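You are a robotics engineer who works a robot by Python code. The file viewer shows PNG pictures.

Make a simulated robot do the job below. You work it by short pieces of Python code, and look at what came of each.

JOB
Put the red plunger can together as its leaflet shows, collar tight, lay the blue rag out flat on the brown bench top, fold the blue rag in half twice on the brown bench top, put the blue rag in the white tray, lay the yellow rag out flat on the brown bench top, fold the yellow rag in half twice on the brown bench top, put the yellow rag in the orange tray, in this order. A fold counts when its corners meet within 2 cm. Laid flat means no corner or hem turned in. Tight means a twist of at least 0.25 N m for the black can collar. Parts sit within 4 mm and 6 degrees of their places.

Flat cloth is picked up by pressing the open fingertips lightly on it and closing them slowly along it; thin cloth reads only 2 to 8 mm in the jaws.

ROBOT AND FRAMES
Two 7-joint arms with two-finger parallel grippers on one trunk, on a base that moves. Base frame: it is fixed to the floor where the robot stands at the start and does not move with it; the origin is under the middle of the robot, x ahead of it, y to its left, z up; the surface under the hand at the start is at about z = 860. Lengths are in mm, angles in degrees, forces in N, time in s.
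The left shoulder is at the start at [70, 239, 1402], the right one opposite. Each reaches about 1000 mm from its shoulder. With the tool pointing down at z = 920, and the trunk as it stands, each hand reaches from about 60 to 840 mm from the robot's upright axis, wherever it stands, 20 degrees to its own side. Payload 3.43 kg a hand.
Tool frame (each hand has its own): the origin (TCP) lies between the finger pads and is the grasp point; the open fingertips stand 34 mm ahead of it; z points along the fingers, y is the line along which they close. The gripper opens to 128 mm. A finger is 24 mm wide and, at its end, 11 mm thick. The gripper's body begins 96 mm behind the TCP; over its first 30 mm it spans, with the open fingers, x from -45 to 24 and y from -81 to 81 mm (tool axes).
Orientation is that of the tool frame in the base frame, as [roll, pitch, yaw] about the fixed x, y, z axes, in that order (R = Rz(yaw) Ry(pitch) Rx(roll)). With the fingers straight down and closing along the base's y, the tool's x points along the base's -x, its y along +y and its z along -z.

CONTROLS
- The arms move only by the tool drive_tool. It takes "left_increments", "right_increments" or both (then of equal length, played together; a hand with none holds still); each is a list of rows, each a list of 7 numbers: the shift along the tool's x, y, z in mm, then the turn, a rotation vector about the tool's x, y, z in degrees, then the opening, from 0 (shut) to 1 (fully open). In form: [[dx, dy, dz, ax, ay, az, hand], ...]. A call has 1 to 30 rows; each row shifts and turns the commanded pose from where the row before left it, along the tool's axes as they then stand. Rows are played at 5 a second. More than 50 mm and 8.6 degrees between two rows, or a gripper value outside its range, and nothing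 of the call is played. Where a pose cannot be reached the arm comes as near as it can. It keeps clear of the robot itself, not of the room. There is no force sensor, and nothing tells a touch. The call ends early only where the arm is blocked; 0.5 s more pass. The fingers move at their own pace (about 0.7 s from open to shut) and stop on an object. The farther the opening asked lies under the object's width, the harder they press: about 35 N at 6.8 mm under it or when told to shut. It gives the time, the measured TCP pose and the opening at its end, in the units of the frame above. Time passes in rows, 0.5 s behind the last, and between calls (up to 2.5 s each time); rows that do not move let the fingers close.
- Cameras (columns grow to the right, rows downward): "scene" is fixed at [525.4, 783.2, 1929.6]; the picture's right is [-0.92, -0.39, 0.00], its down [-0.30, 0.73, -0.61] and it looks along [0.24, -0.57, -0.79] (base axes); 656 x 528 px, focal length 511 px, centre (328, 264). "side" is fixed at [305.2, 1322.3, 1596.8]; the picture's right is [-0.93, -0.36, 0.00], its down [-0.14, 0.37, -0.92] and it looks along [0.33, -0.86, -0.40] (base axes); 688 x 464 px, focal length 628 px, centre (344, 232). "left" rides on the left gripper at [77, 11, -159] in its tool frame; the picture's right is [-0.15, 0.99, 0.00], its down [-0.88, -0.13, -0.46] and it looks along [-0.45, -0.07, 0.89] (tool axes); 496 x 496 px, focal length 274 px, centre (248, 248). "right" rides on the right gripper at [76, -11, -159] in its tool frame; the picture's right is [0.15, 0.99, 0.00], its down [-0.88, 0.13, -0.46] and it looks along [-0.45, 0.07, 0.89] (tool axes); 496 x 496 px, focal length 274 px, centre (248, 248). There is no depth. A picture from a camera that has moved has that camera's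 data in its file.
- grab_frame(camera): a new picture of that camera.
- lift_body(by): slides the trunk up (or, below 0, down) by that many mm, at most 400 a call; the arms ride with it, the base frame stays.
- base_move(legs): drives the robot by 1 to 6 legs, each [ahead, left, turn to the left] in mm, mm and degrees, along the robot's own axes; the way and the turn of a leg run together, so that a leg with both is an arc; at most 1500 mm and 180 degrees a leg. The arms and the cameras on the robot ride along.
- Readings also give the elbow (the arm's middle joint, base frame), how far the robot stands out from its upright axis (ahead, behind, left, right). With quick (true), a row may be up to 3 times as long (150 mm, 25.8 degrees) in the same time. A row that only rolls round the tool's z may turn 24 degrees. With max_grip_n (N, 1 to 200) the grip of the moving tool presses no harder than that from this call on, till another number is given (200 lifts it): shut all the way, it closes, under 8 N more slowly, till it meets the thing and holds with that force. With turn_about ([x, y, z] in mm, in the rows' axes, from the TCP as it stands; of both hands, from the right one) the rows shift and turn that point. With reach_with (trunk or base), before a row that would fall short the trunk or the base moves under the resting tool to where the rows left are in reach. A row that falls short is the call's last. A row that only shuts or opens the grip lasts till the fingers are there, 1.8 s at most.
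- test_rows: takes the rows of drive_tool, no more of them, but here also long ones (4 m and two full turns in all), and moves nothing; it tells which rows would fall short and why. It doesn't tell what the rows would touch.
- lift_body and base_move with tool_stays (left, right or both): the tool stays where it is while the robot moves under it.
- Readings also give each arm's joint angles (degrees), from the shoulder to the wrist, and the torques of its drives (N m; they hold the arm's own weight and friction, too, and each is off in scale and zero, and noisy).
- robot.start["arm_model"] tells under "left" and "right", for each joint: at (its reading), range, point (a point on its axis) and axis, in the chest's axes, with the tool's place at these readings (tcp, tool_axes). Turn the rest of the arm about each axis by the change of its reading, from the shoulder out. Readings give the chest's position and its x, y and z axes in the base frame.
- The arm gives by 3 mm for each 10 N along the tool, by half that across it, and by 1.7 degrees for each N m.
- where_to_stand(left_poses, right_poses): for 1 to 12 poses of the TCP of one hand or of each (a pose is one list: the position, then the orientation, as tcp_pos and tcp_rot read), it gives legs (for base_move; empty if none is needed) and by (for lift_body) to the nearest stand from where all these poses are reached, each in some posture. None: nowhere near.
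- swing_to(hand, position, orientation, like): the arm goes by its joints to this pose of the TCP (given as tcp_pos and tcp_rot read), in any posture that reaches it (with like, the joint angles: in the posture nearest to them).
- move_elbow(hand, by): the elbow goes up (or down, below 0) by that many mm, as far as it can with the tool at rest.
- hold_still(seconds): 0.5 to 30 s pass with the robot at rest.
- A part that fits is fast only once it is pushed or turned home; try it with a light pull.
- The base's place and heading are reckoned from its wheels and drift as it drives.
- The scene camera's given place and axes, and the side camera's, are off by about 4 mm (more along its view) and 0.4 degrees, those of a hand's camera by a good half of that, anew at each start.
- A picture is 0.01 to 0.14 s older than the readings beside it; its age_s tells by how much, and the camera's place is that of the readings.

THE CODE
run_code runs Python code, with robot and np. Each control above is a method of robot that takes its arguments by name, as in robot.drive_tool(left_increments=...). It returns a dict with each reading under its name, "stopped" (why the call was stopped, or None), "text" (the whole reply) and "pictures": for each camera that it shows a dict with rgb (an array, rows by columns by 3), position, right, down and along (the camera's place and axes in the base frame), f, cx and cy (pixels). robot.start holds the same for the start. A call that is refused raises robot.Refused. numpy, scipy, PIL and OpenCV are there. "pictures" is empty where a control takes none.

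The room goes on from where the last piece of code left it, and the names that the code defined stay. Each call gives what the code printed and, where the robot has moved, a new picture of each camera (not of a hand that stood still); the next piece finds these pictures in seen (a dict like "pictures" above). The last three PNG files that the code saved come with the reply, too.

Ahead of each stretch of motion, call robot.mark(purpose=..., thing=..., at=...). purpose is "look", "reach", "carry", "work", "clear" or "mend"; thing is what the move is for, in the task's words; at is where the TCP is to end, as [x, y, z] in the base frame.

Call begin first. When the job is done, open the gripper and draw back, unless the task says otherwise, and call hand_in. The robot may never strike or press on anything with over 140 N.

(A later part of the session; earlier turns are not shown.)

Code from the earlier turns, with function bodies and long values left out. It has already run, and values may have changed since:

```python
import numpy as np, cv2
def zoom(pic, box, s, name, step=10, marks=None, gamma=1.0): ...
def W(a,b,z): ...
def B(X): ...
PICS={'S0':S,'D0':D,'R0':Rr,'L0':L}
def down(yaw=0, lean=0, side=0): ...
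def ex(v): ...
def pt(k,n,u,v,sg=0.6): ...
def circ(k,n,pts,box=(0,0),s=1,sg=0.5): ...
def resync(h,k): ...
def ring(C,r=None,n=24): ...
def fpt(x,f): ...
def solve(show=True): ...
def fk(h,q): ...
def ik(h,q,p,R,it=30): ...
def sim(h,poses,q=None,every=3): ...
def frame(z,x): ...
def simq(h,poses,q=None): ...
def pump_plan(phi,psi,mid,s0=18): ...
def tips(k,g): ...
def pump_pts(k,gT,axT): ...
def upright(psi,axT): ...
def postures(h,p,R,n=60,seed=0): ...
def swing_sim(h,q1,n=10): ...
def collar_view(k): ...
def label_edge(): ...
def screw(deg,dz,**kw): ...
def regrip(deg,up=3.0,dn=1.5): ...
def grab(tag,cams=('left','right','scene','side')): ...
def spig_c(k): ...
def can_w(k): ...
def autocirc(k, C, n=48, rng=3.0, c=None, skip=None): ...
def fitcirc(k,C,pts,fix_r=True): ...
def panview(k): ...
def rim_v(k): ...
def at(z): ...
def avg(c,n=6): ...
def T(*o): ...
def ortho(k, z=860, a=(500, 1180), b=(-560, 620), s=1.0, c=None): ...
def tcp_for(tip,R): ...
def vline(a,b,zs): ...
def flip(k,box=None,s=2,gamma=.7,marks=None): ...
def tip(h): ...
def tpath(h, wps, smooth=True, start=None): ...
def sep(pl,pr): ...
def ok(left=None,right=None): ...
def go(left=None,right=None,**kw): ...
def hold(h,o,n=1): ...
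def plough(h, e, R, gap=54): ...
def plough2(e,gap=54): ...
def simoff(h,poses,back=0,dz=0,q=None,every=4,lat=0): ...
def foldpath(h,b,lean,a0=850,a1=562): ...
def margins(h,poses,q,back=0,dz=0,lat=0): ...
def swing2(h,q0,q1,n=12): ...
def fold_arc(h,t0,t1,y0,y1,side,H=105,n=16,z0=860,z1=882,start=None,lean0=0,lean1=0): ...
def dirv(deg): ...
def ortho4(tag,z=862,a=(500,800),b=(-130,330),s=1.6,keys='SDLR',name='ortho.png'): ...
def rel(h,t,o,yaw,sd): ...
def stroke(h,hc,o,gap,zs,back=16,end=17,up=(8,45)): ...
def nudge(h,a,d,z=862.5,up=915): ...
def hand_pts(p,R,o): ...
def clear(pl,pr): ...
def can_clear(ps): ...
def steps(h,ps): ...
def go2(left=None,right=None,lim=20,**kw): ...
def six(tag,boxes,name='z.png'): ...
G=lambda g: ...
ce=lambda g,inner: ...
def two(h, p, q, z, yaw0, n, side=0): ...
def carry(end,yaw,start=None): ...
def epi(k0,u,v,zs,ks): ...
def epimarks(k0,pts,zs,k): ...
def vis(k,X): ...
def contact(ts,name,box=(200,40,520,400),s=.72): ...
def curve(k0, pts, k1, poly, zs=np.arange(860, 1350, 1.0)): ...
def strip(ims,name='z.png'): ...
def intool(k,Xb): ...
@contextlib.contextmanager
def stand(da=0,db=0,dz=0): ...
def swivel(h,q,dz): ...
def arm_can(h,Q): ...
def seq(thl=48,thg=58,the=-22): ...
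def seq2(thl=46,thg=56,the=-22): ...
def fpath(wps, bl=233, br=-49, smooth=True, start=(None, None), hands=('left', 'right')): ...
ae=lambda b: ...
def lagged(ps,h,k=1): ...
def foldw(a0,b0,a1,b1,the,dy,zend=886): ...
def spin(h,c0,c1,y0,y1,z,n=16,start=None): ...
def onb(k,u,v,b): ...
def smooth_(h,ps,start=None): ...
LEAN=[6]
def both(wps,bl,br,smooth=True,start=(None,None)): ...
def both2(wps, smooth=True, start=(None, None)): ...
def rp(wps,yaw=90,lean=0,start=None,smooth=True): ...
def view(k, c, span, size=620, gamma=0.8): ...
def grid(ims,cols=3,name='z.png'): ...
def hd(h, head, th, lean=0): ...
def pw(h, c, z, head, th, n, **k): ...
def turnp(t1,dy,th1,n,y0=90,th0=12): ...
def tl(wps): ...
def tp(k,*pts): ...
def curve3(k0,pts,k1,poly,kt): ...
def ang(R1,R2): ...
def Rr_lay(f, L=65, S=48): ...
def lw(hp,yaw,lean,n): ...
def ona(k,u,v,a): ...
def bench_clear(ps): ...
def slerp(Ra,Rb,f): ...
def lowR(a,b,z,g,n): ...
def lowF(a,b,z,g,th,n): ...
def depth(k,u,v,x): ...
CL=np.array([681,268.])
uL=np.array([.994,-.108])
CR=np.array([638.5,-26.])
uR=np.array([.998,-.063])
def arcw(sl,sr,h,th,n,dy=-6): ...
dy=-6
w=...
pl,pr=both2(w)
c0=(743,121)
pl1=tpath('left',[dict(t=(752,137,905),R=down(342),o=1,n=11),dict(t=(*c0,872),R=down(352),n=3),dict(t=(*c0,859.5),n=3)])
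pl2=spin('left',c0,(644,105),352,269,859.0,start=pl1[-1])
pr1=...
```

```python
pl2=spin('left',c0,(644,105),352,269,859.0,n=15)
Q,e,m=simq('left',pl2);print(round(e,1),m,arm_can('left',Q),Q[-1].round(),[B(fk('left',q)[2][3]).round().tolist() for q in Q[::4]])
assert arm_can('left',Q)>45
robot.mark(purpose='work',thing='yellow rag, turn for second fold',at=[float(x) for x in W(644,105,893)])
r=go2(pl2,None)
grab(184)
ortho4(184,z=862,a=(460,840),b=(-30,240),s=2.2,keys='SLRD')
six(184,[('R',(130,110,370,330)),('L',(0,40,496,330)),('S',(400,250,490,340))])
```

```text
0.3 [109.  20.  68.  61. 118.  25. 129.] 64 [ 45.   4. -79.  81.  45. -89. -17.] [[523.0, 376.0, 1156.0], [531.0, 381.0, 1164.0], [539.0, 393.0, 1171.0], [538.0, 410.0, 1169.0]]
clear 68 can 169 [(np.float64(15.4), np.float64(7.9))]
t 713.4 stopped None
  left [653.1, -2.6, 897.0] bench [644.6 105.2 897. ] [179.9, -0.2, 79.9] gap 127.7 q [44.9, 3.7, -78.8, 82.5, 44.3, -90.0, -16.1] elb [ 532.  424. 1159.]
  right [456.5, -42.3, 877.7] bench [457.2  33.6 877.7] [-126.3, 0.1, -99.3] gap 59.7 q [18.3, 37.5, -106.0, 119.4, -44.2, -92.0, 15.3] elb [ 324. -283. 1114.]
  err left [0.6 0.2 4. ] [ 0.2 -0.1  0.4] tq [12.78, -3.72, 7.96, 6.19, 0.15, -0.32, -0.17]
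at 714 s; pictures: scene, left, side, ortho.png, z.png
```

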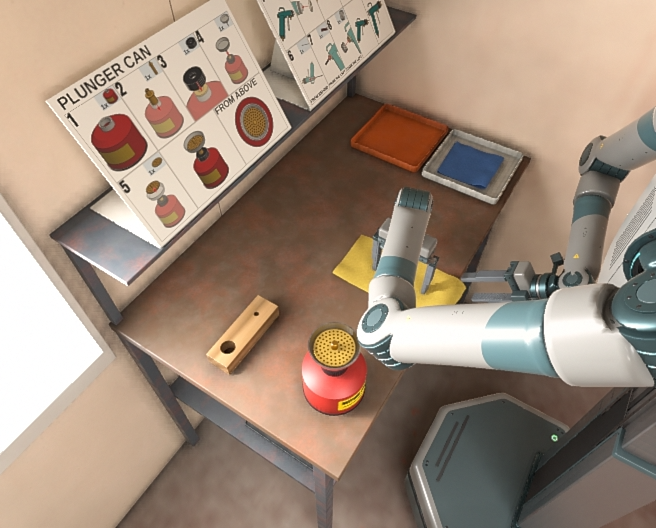

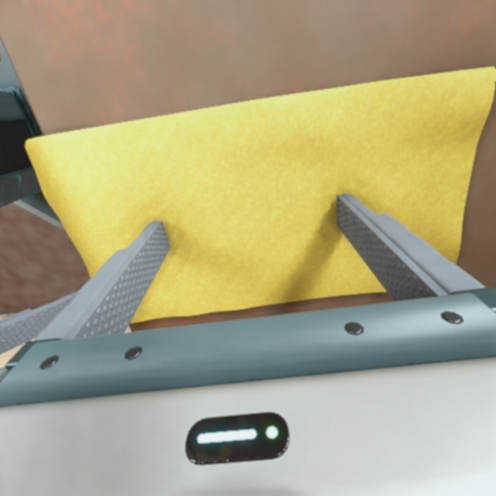

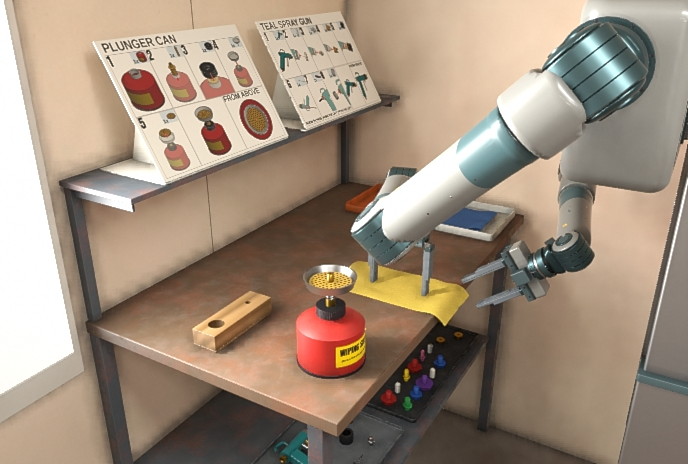

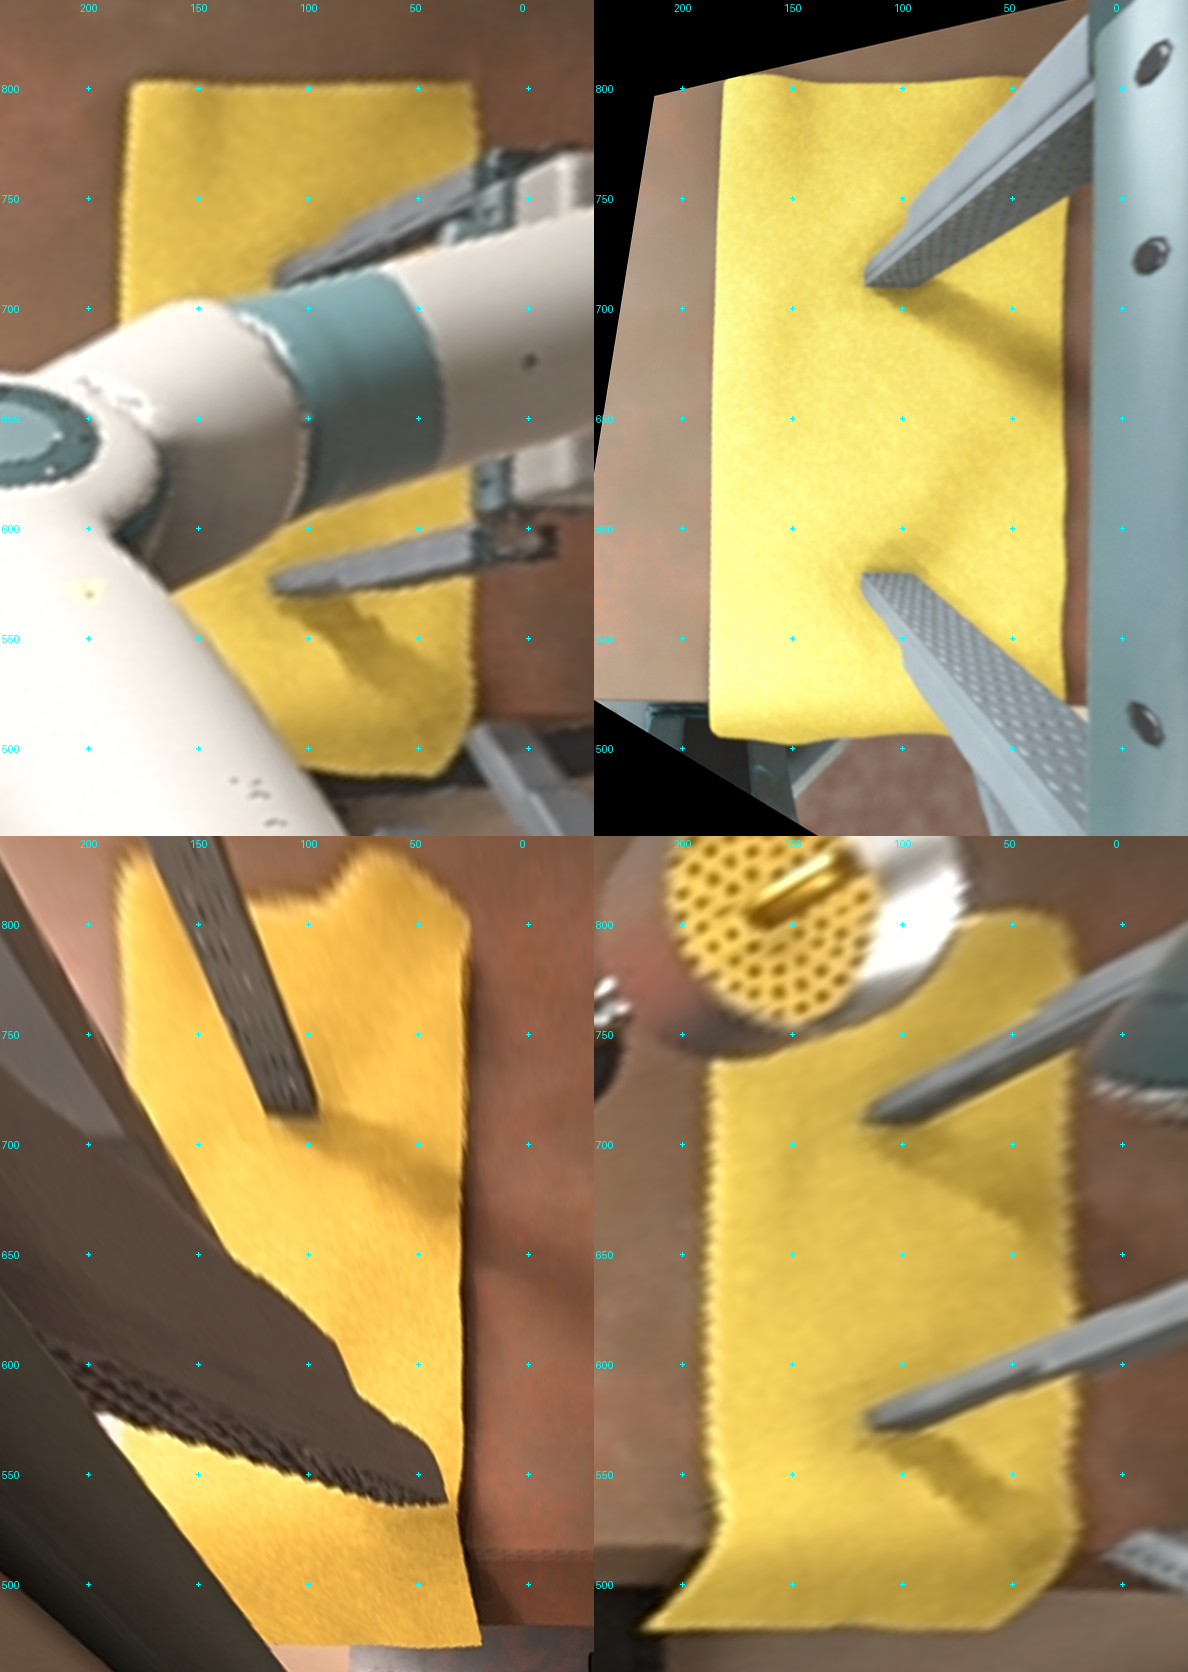

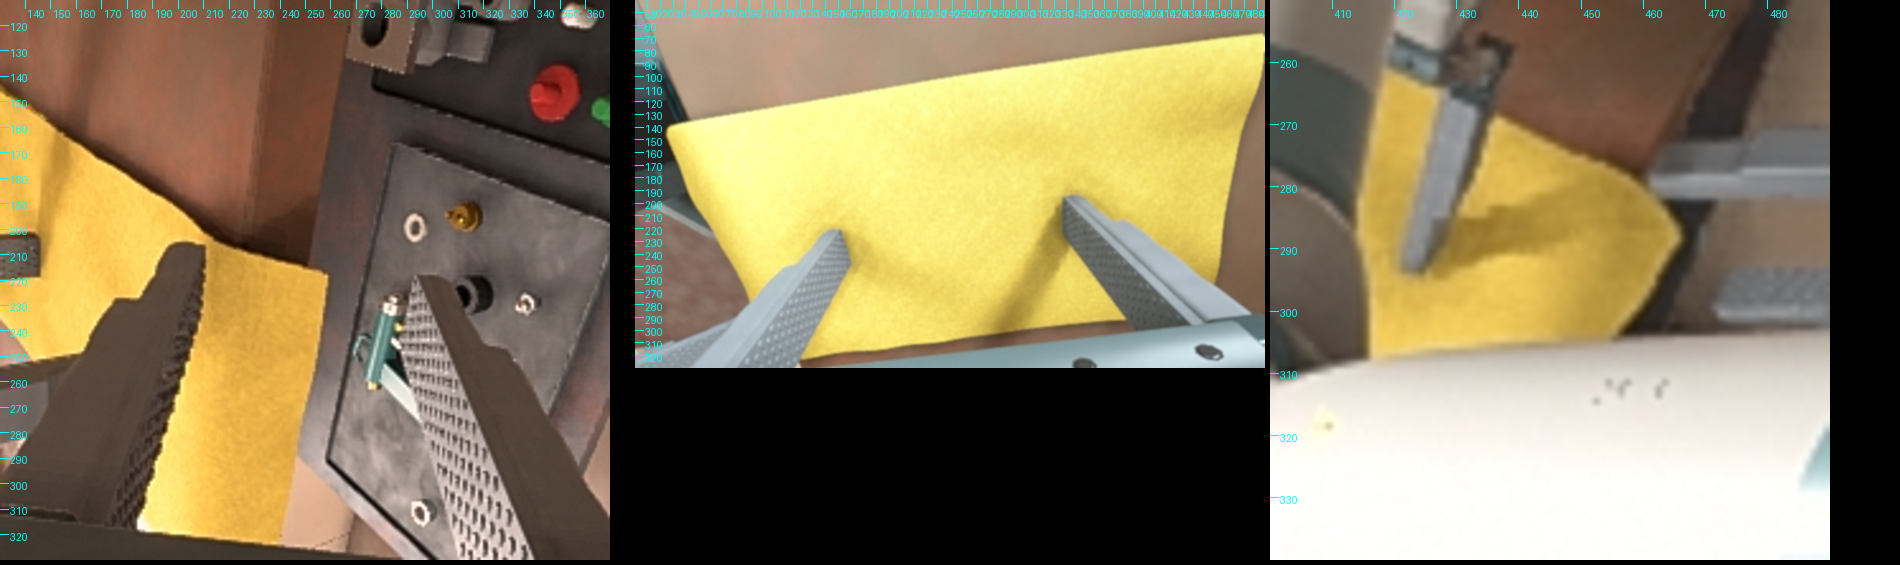

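```python
print('right',T(('R184',259,218),('S184',466,288.5)))
zoom(PICS['D184'],(420,275,480,335),12,'z.png')
for b in(184,188):print(onb('D184',446,325.5,b))
print(T(('D184',446,325.5),('L184',25,143)))
LEAN[0]=6
pl0=tpath('left',[dict(t=(643,106,885),n=2),dict(t=(560,158,918),R=down(270,6,-28),o=G(90),n=5)],smooth=False)
SC3=[('l',(480,476),880,74,52,5),('l',(480,476),820,74,54,3),('l',(515,512),812,74,54,3),('l',(515,511),828,62,54,2),('l',(512,509),846,44,54,2),('l',(515,512),863,30,54,2),('l',(514,511),872,30,54,2)]
pl,_=fpath(SC3,174,41,start=(pl0[-1],None),smooth=False)
_,pr=fpath([('l',476,820,74,54,5)]+SC3[2:],174,41,smooth=False)
pl=pl0+pl
k=len(pl)-len(pr);pr=pr[:5]+[pr[4]]*k+pr[5:]
pl=lagged(smooth_('left',pl),'left');pr=lagged(smooth_('right',pr),'right')
print(len(pl),steps('left',pl),steps('right',pr),clear(pl,pr),min(can_clear(pl)))
for h,p in(('left',pl),('right',pr)):
    Q,e,m=simq(h,p);print('  ',h,round(e,1),m,arm_can(h,Q),Q[-1].round(),B(fk(h,Q[-1])[2][5]).round(),B(fk(h,Q[-1])[2][3]).round())
print(bench_clear(pl),bench_clear(pr))
```

```text
right (array([489.6,  30.6, 845.7]), [1.0, 1.0])
[488.7 184.  842.8]
[487.3 188.  845.4]
(array([489.8, 185.1, 842.1]), [1.7, 1.7])
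28 (np.float64(23.6), np.float64(5.7)) (np.float64(12.3), np.float64(1.2)) [67, 64, 61, 63, 58, 43, 45, 51, 51, 52, 47, 48, 50, 48, 46, 44, 44, 44, 44, 44, 44, 44, 44, 44, 44, 44, 44, 44] 139
   left 0.3 [ 94.  27.  33.  22. 119.   9. 147.] 62 [  30.   14. -112.  112.  -30. -103.   20.] [ 304.  191. 1042.] [ 423.  504. 1086.]
   right 0.2 [ 84.  60.  41.  21. 120.  23. 150.] 418 [  22.   40. -104.  123.  -41.  -88.   18.] [ 301.   24. 1042.] [ 342. -300. 1130.]
[7.2, 20.2, 25.8, 24.8, 24.6, 25.3, 29.5, 32.7, 33.4, 34.3, 37.6, 42.5, 41.7, 39.9, 29.9, 18.8, 16.1, 13.5, 11.4, 6.1, 7.0, 8.5, 8.2, 6.7, 8.1, 12.0, 14.1, 14.1] [27.1, 24.7, 22.7, 21.1, 20.0, 20.1, 20.1, 20.1, 20.1, 20.1, 20.1, 20.1, 20.1, 20.1, 20.1, 18.8, 16.1, 13.5, 12.1, 7.7, 8.2, 9.2, 8.7, 7.2, 8.1, 12.0, 14.1, 14.1]
at 714 s; pictures: z.png
```

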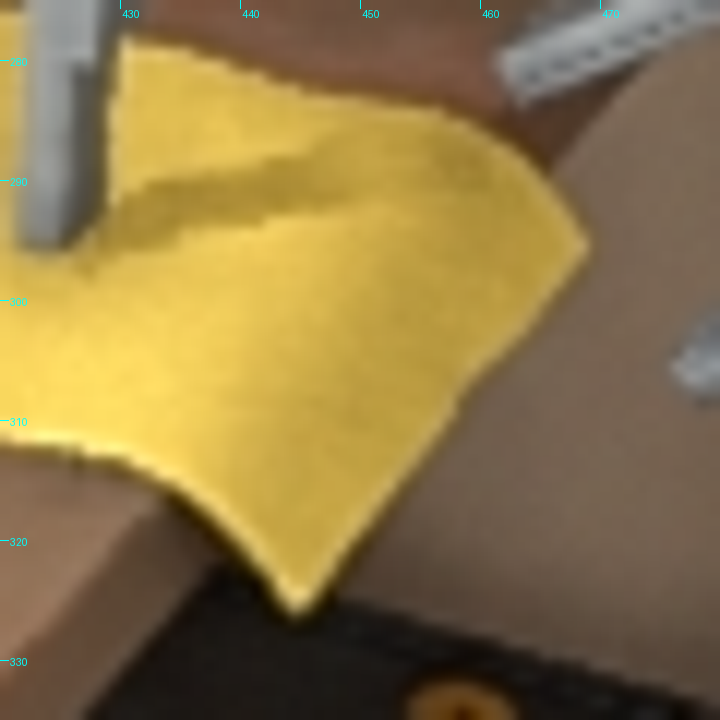

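```python
pl,_=fpath(SC3,174,42.5,start=(pl0[-1],None),smooth=False)
_,pr=fpath([('l',476,820,74,54,5)]+SC3[2:],174,42.5,smooth=False)
pl=pl0+pl
k=len(pl)-len(pr);pr=pr[:5]+[pr[4]]*k+pr[5:]
pl=lagged(smooth_('left',pl),'left');pr=lagged(smooth_('right',pr),'right')
robot.mark(purpose='reach',thing='yellow rag, near end for second fold',at=[float(x) for x in W(494,108,904)])
r=go2(pl,pr)
grab(185)
six(185,[('L',(170,150,330,330)),('R',(170,150,330,330)),('S',(420,260,490,330)),('D',(400,260,480,340))])
ortho4(185,z=862,a=(460,840),b=(-30,240),s=2.2,keys='SL')
```

```text
clear 41 can 139 [(np.float64(23.6), np.float64(5.7)), (np.float64(12.3), np.float64(1.2))]
t 720.3 stopped None
  left [517.8, 92.2, 905.6] bench [495.5 176.4 905.6] [126.4, 5.8, 80.9] gap 30.0 q [23.3, 16.1, -104.1, 112.7, -34.8, -99.8, 12.8] elb [ 383.  518. 1070.]
  right [492.6, -42.0, 903.5] bench [492.8  39.9 903.5] [-126.2, 5.9, -99.3] gap 29.6 q [22.2, 39.8, -104.2, 123.3, -41.0, -87.7, 17.5] elb [ 343. -299. 1131.]
  err left [0.2 0.3 1.6] [0.2  0.4  0.36] tq [6.55, -1.94, 5.99, 8.33, -0.62, -0.19, -0.08]
  err right [ 0.5 -0.5 -0.5] [-0.1   0.2   0.22] tq [7.76, 9.75, 1.87, 7.48, -0.93, -0.01, 0.0]
at 720 s; pictures: scene, right, left, side, z.png, ortho.png
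```

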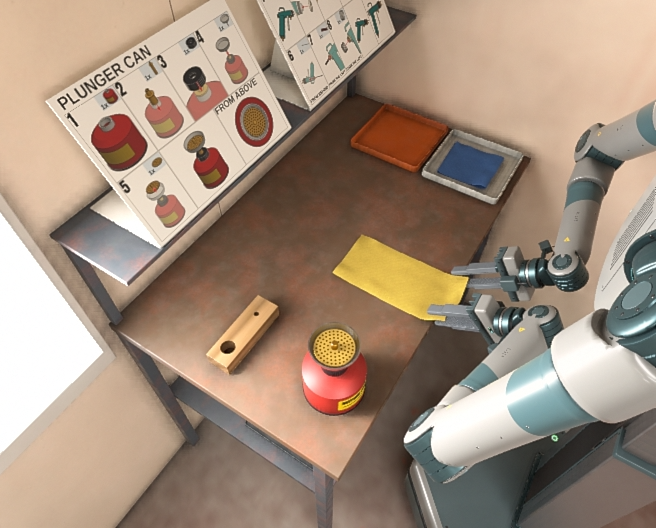

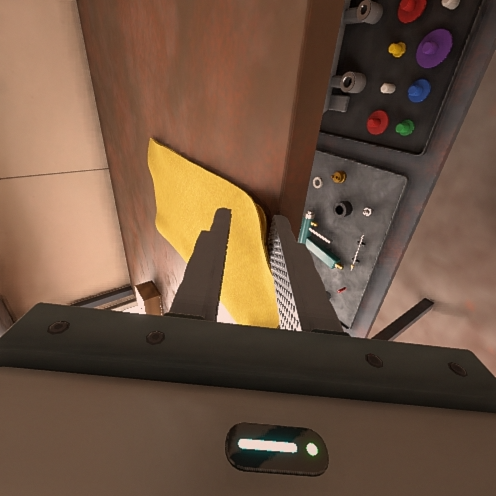

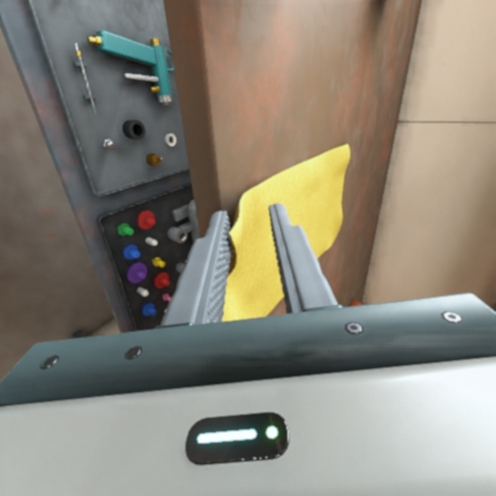

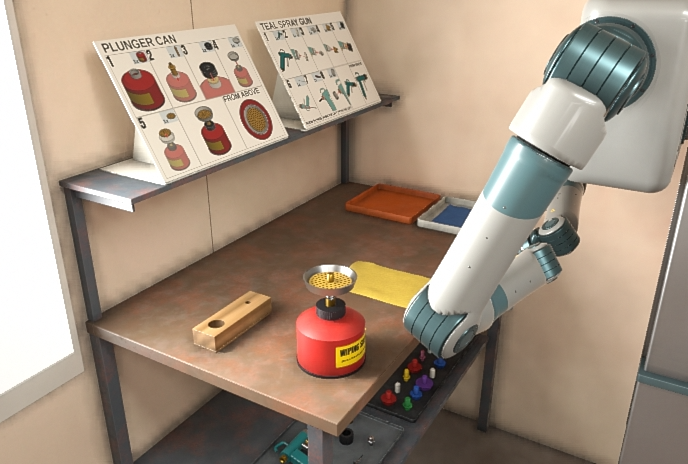

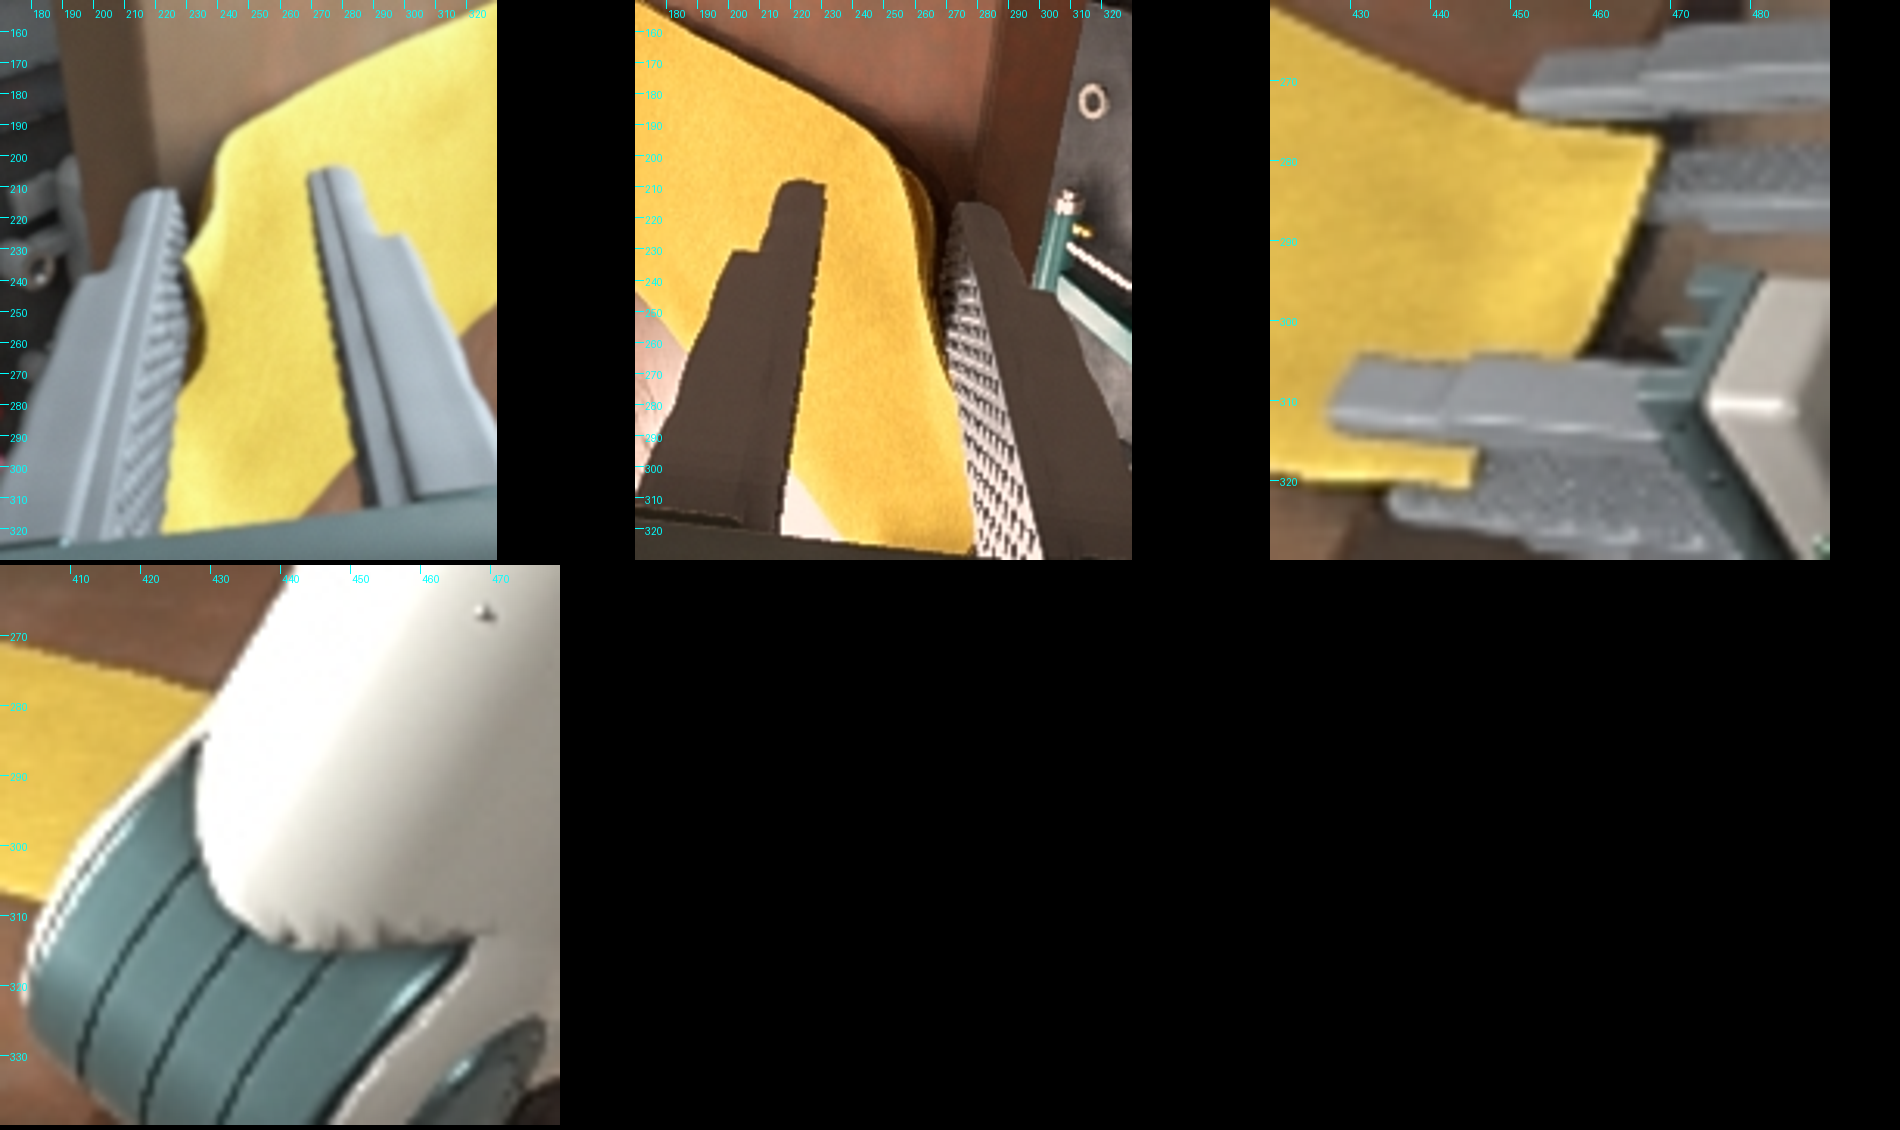

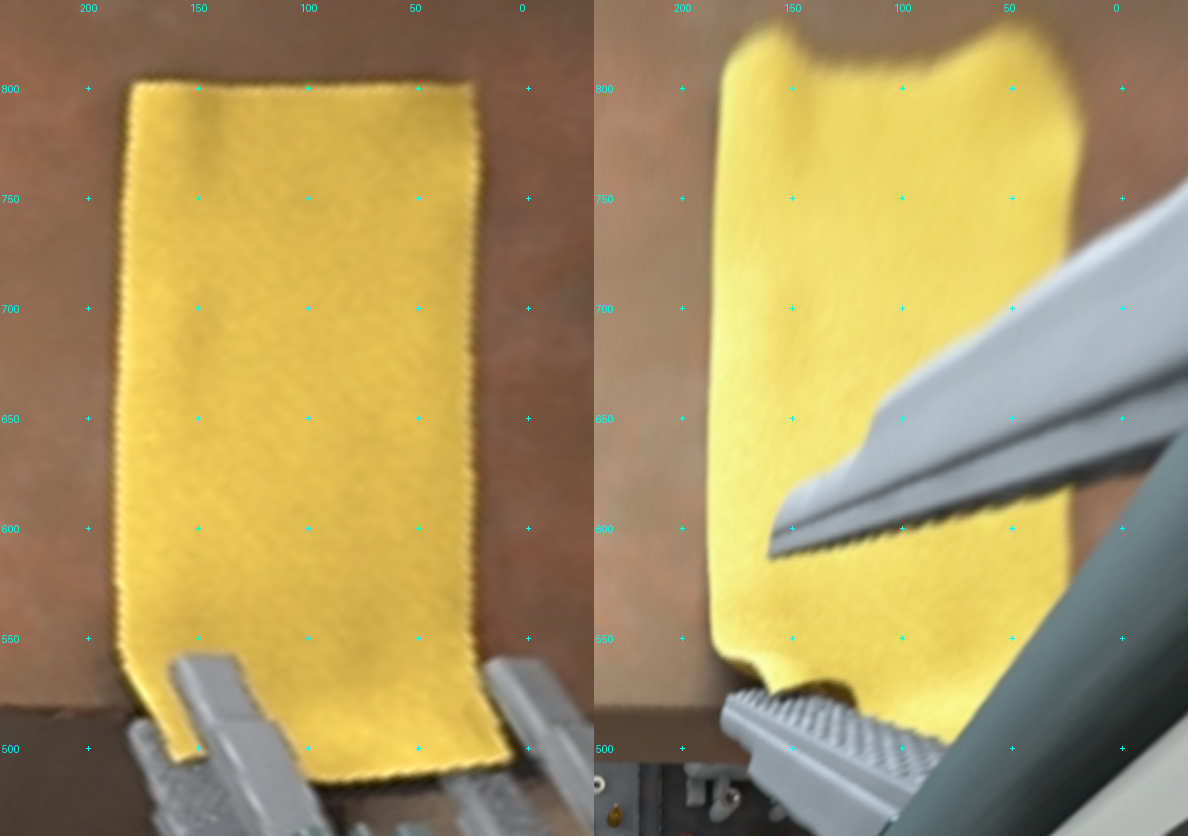

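```python
X,e=T(('L185',229,233),('S185',445,321));print(X,e,intool('L185',X))
for uv in[(260,232),(261.5,240)]:
    X,e=T(('R185',*uv),('S185',469,277.5));print(X,e,intool('R185',X))
pl,pr=fpath([('l',(516,513),872,14,54,2),('l',(517,514),872,0,54,2)],174,42)
r=go2(lagged(pl,'left'),lagged(pr,'right'))
grab(186)
six(186,[('L',(200,170,300,290)),('R',(200,170,300,290)),('S',(420,260,490,330))])
ortho4(186,z=863,a=(460,840),b=(-30,240),s=2.2,keys='SR')
```

```text
[490.4 181.9 893.3] [0.8, 0.8] [  6.5 -12.5 -31.2]
[492.8  31.8 895. ] [2.3, 2.3] [  8.    6.4 -29.1]
[491.1  34.9 896.8] [0.3, 0.3] [  4.7   6.2 -31.3]
clear 43 can 204 [(np.float64(3.5), np.float64(0.0)), (np.float64(3.5), np.float64(0.0))]
t 721.6 stopped None
  left [512.4, 91.1, 893.1] bench [490.3 174.4 893.1] [126.5, 5.7, 81.0] gap 2.9 q [22.5, 15.9, -104.4, 111.1, -35.4, -99.0, 13.7] elb [ 375.  516. 1068.]
  right [487.0, -41.0, 892.3] bench [487.1  39.9 892.3] [-126.0, 6.0, -99.2] gap 2.7 q [22.0, 39.3, -105.3, 121.6, -42.0, -87.5, 19.1] elb [ 340. -294. 1125.]
  err left [ 0.4 -1.7  0.6] [0.3  0.5  0.45] tq [5.74, -2.16, 5.16, 8.64, -0.78, -0.21, -0.1]
  err right [ 0.2  0.  -0.2] [ 0.  -0.   0.3] tq [5.86, 8.77, 0.25, 6.73, -0.48, 0.12, 0.02]
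at 722 s; pictures: scene, right, left, side, z.png, ortho.png
```

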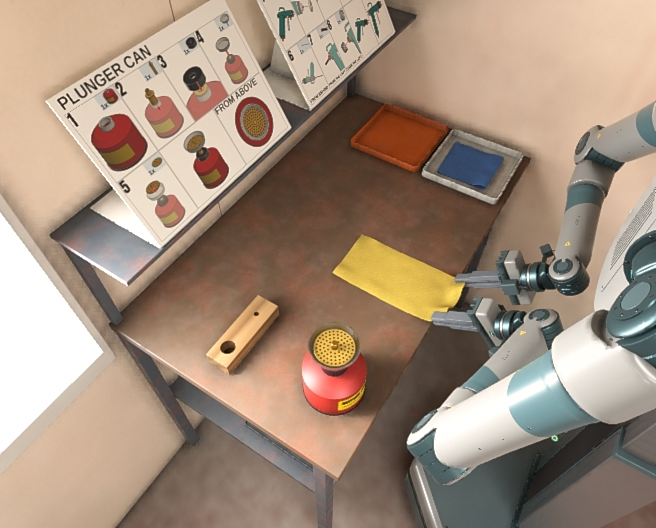

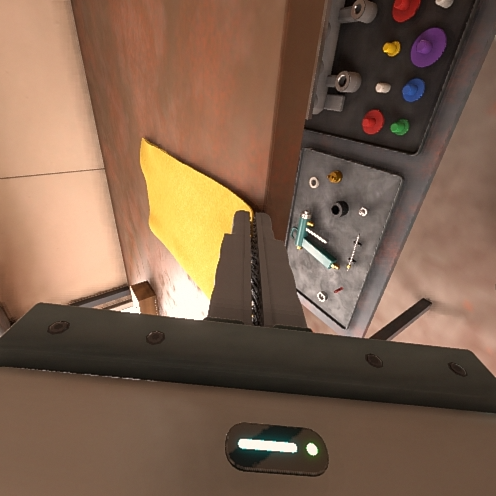

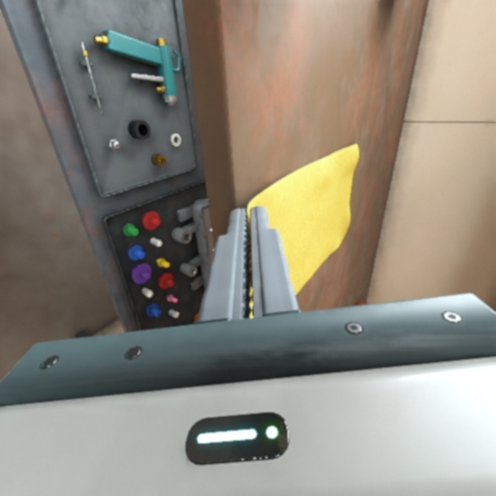

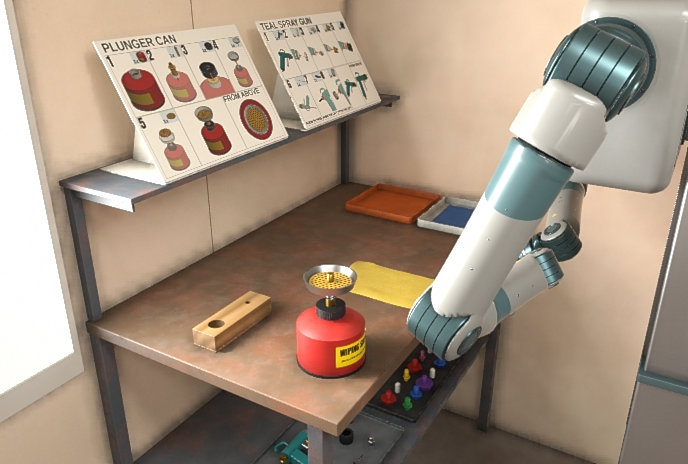

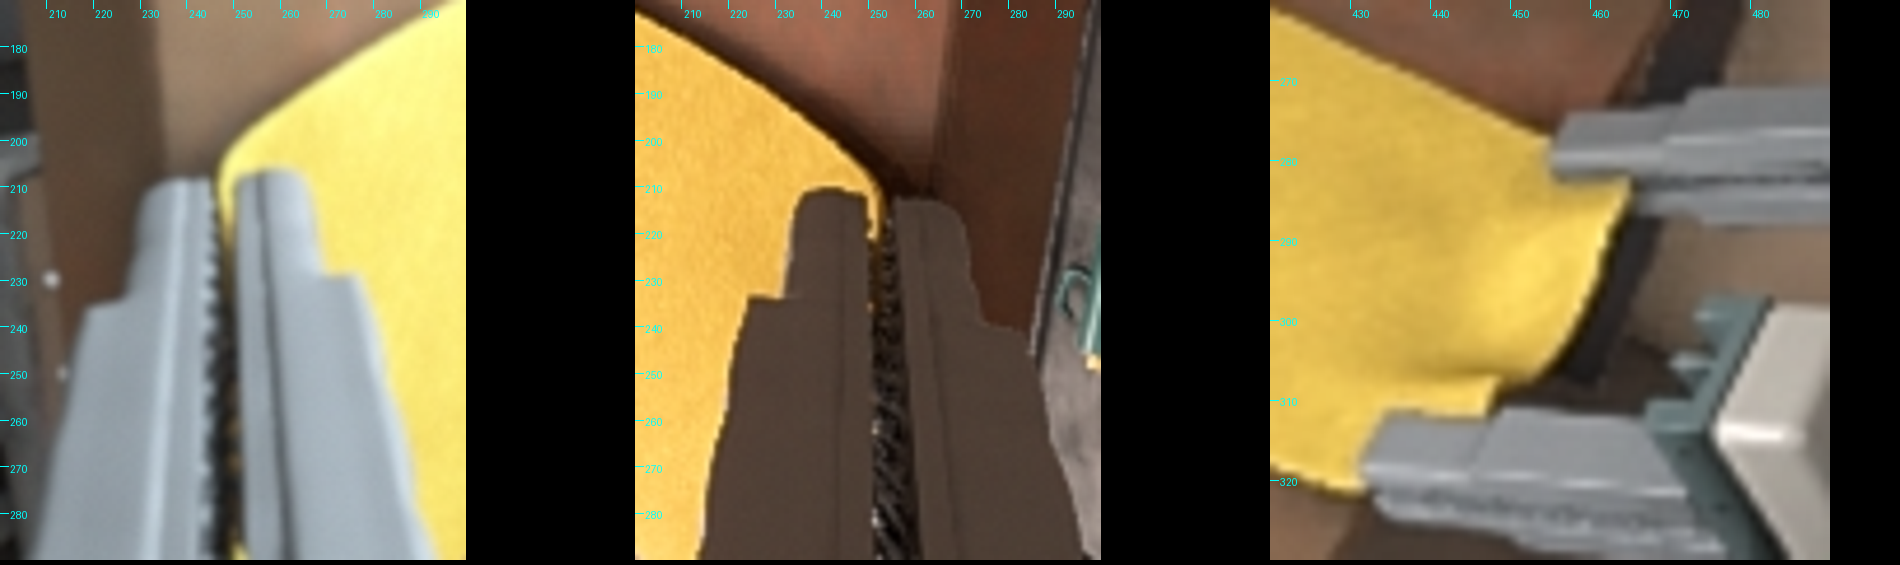

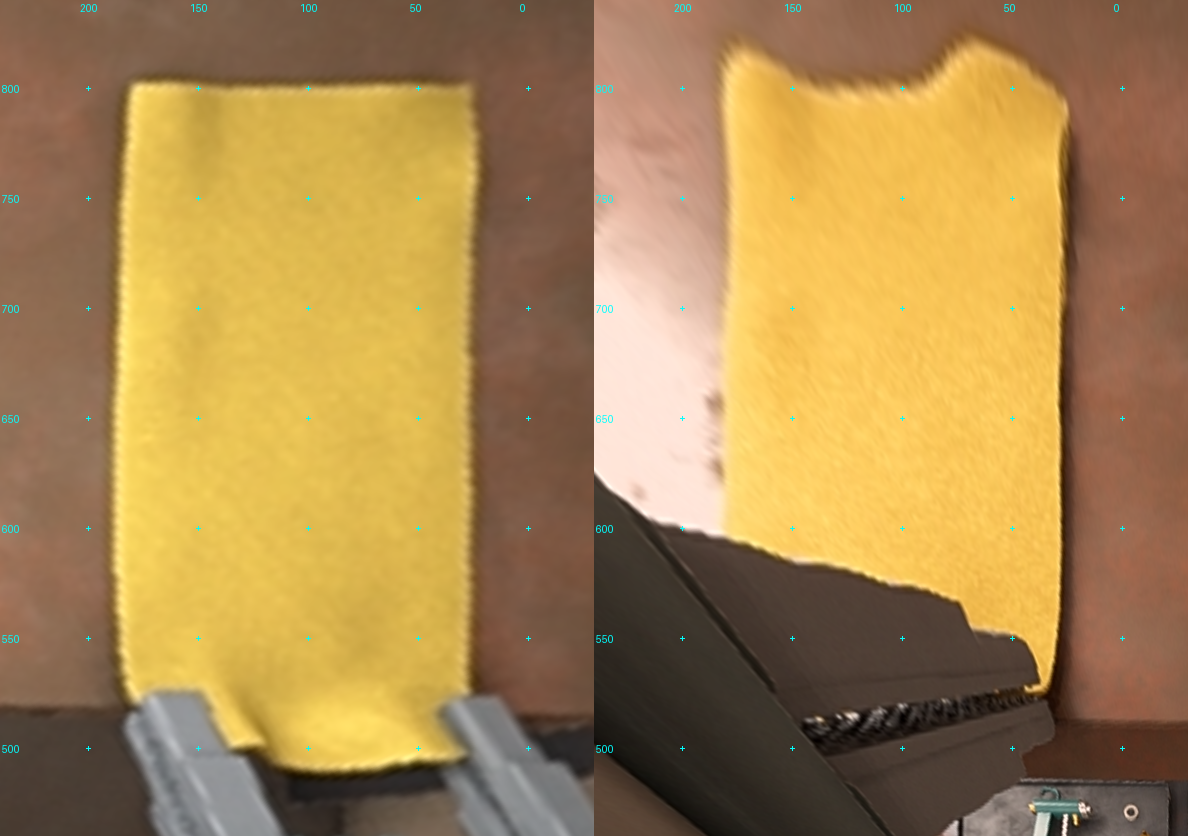

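```python
w=[((543,539),(174,41),906,42,0,3),((590,586),(174,39),953,26,0,3),((647,648),(173.5,37),981,8,0,3),((702,707),(173,36),968,-6,-.5,3),((743,749),(172.5,35),936,-14,-1,3),((762,767),(172.5,34.5),903,-17,-1,3)]
pl,pr=both2(w)
for h,p in(('left',pl),('right',pr)):
    Q,e,m=simq(h,p);print(h,round(e,1),m,arm_can(h,Q),Q[-1].round());assert arm_can(h,Q)>40
robot.mark(purpose='work',thing='yellow rag, second fold',at=[float(x) for x in W(775,103,935)])
r=go2(pl,pr)
grab(187)
ortho4(187,z=864,a=(600,850),b=(-20,230),s=3)
six(187,[('L',(130,110,350,330)),('R',(150,110,370,330)),('D',(320,220,440,330))])
```

```text
left 0.3 [ 90.  23.  44.  20. 104.  13. 121.] 75 [ 54.   0. -61.  49.  60. -94. -51.]
right 0.2 [ 89.  44.  43.   9.  80.  28. 119.] 371 [ 61.  21. -82.  60.  84. -84. -53.]
clear 45 can 125 [(np.float64(25.3), np.float64(6.0)), (np.float64(26.2), np.float64(6.0))]
t 726.0 stopped None
  left [790.8, 45.9, 933.1] bench [772.4 175.8 933.1] [-163.1, 5.9, 79.8] gap 2.9 q [54.0, 1.4, -62.8, 51.1, 62.3, -93.3, -48.8] elb [ 576.  410. 1215.]
  right [771.7, -97.0, 934.6] bench [777.1  31.7 934.6] [163.2, 6.1, -100.3] gap 2.5 q [60.9, 22.3, -81.9, 62.9, 82.7, -83.8, -51.6] elb [ 579. -182. 1263.]
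  err left [ 0.4  0.1 -2.2] [ 0.1  -0.1   0.31] tq [18.61, -2.86, 7.95, 6.55, 0.18, -0.33, -0.07]
  err right [ 0.2  0.8 -0.7] [ 0.1  -0.2   0.18] tq [28.72, 2.89, 7.3, 2.82, 0.05, 0.08, -0.1]
at 726 s; pictures: scene, right, left, side, ortho.png, z.png
```

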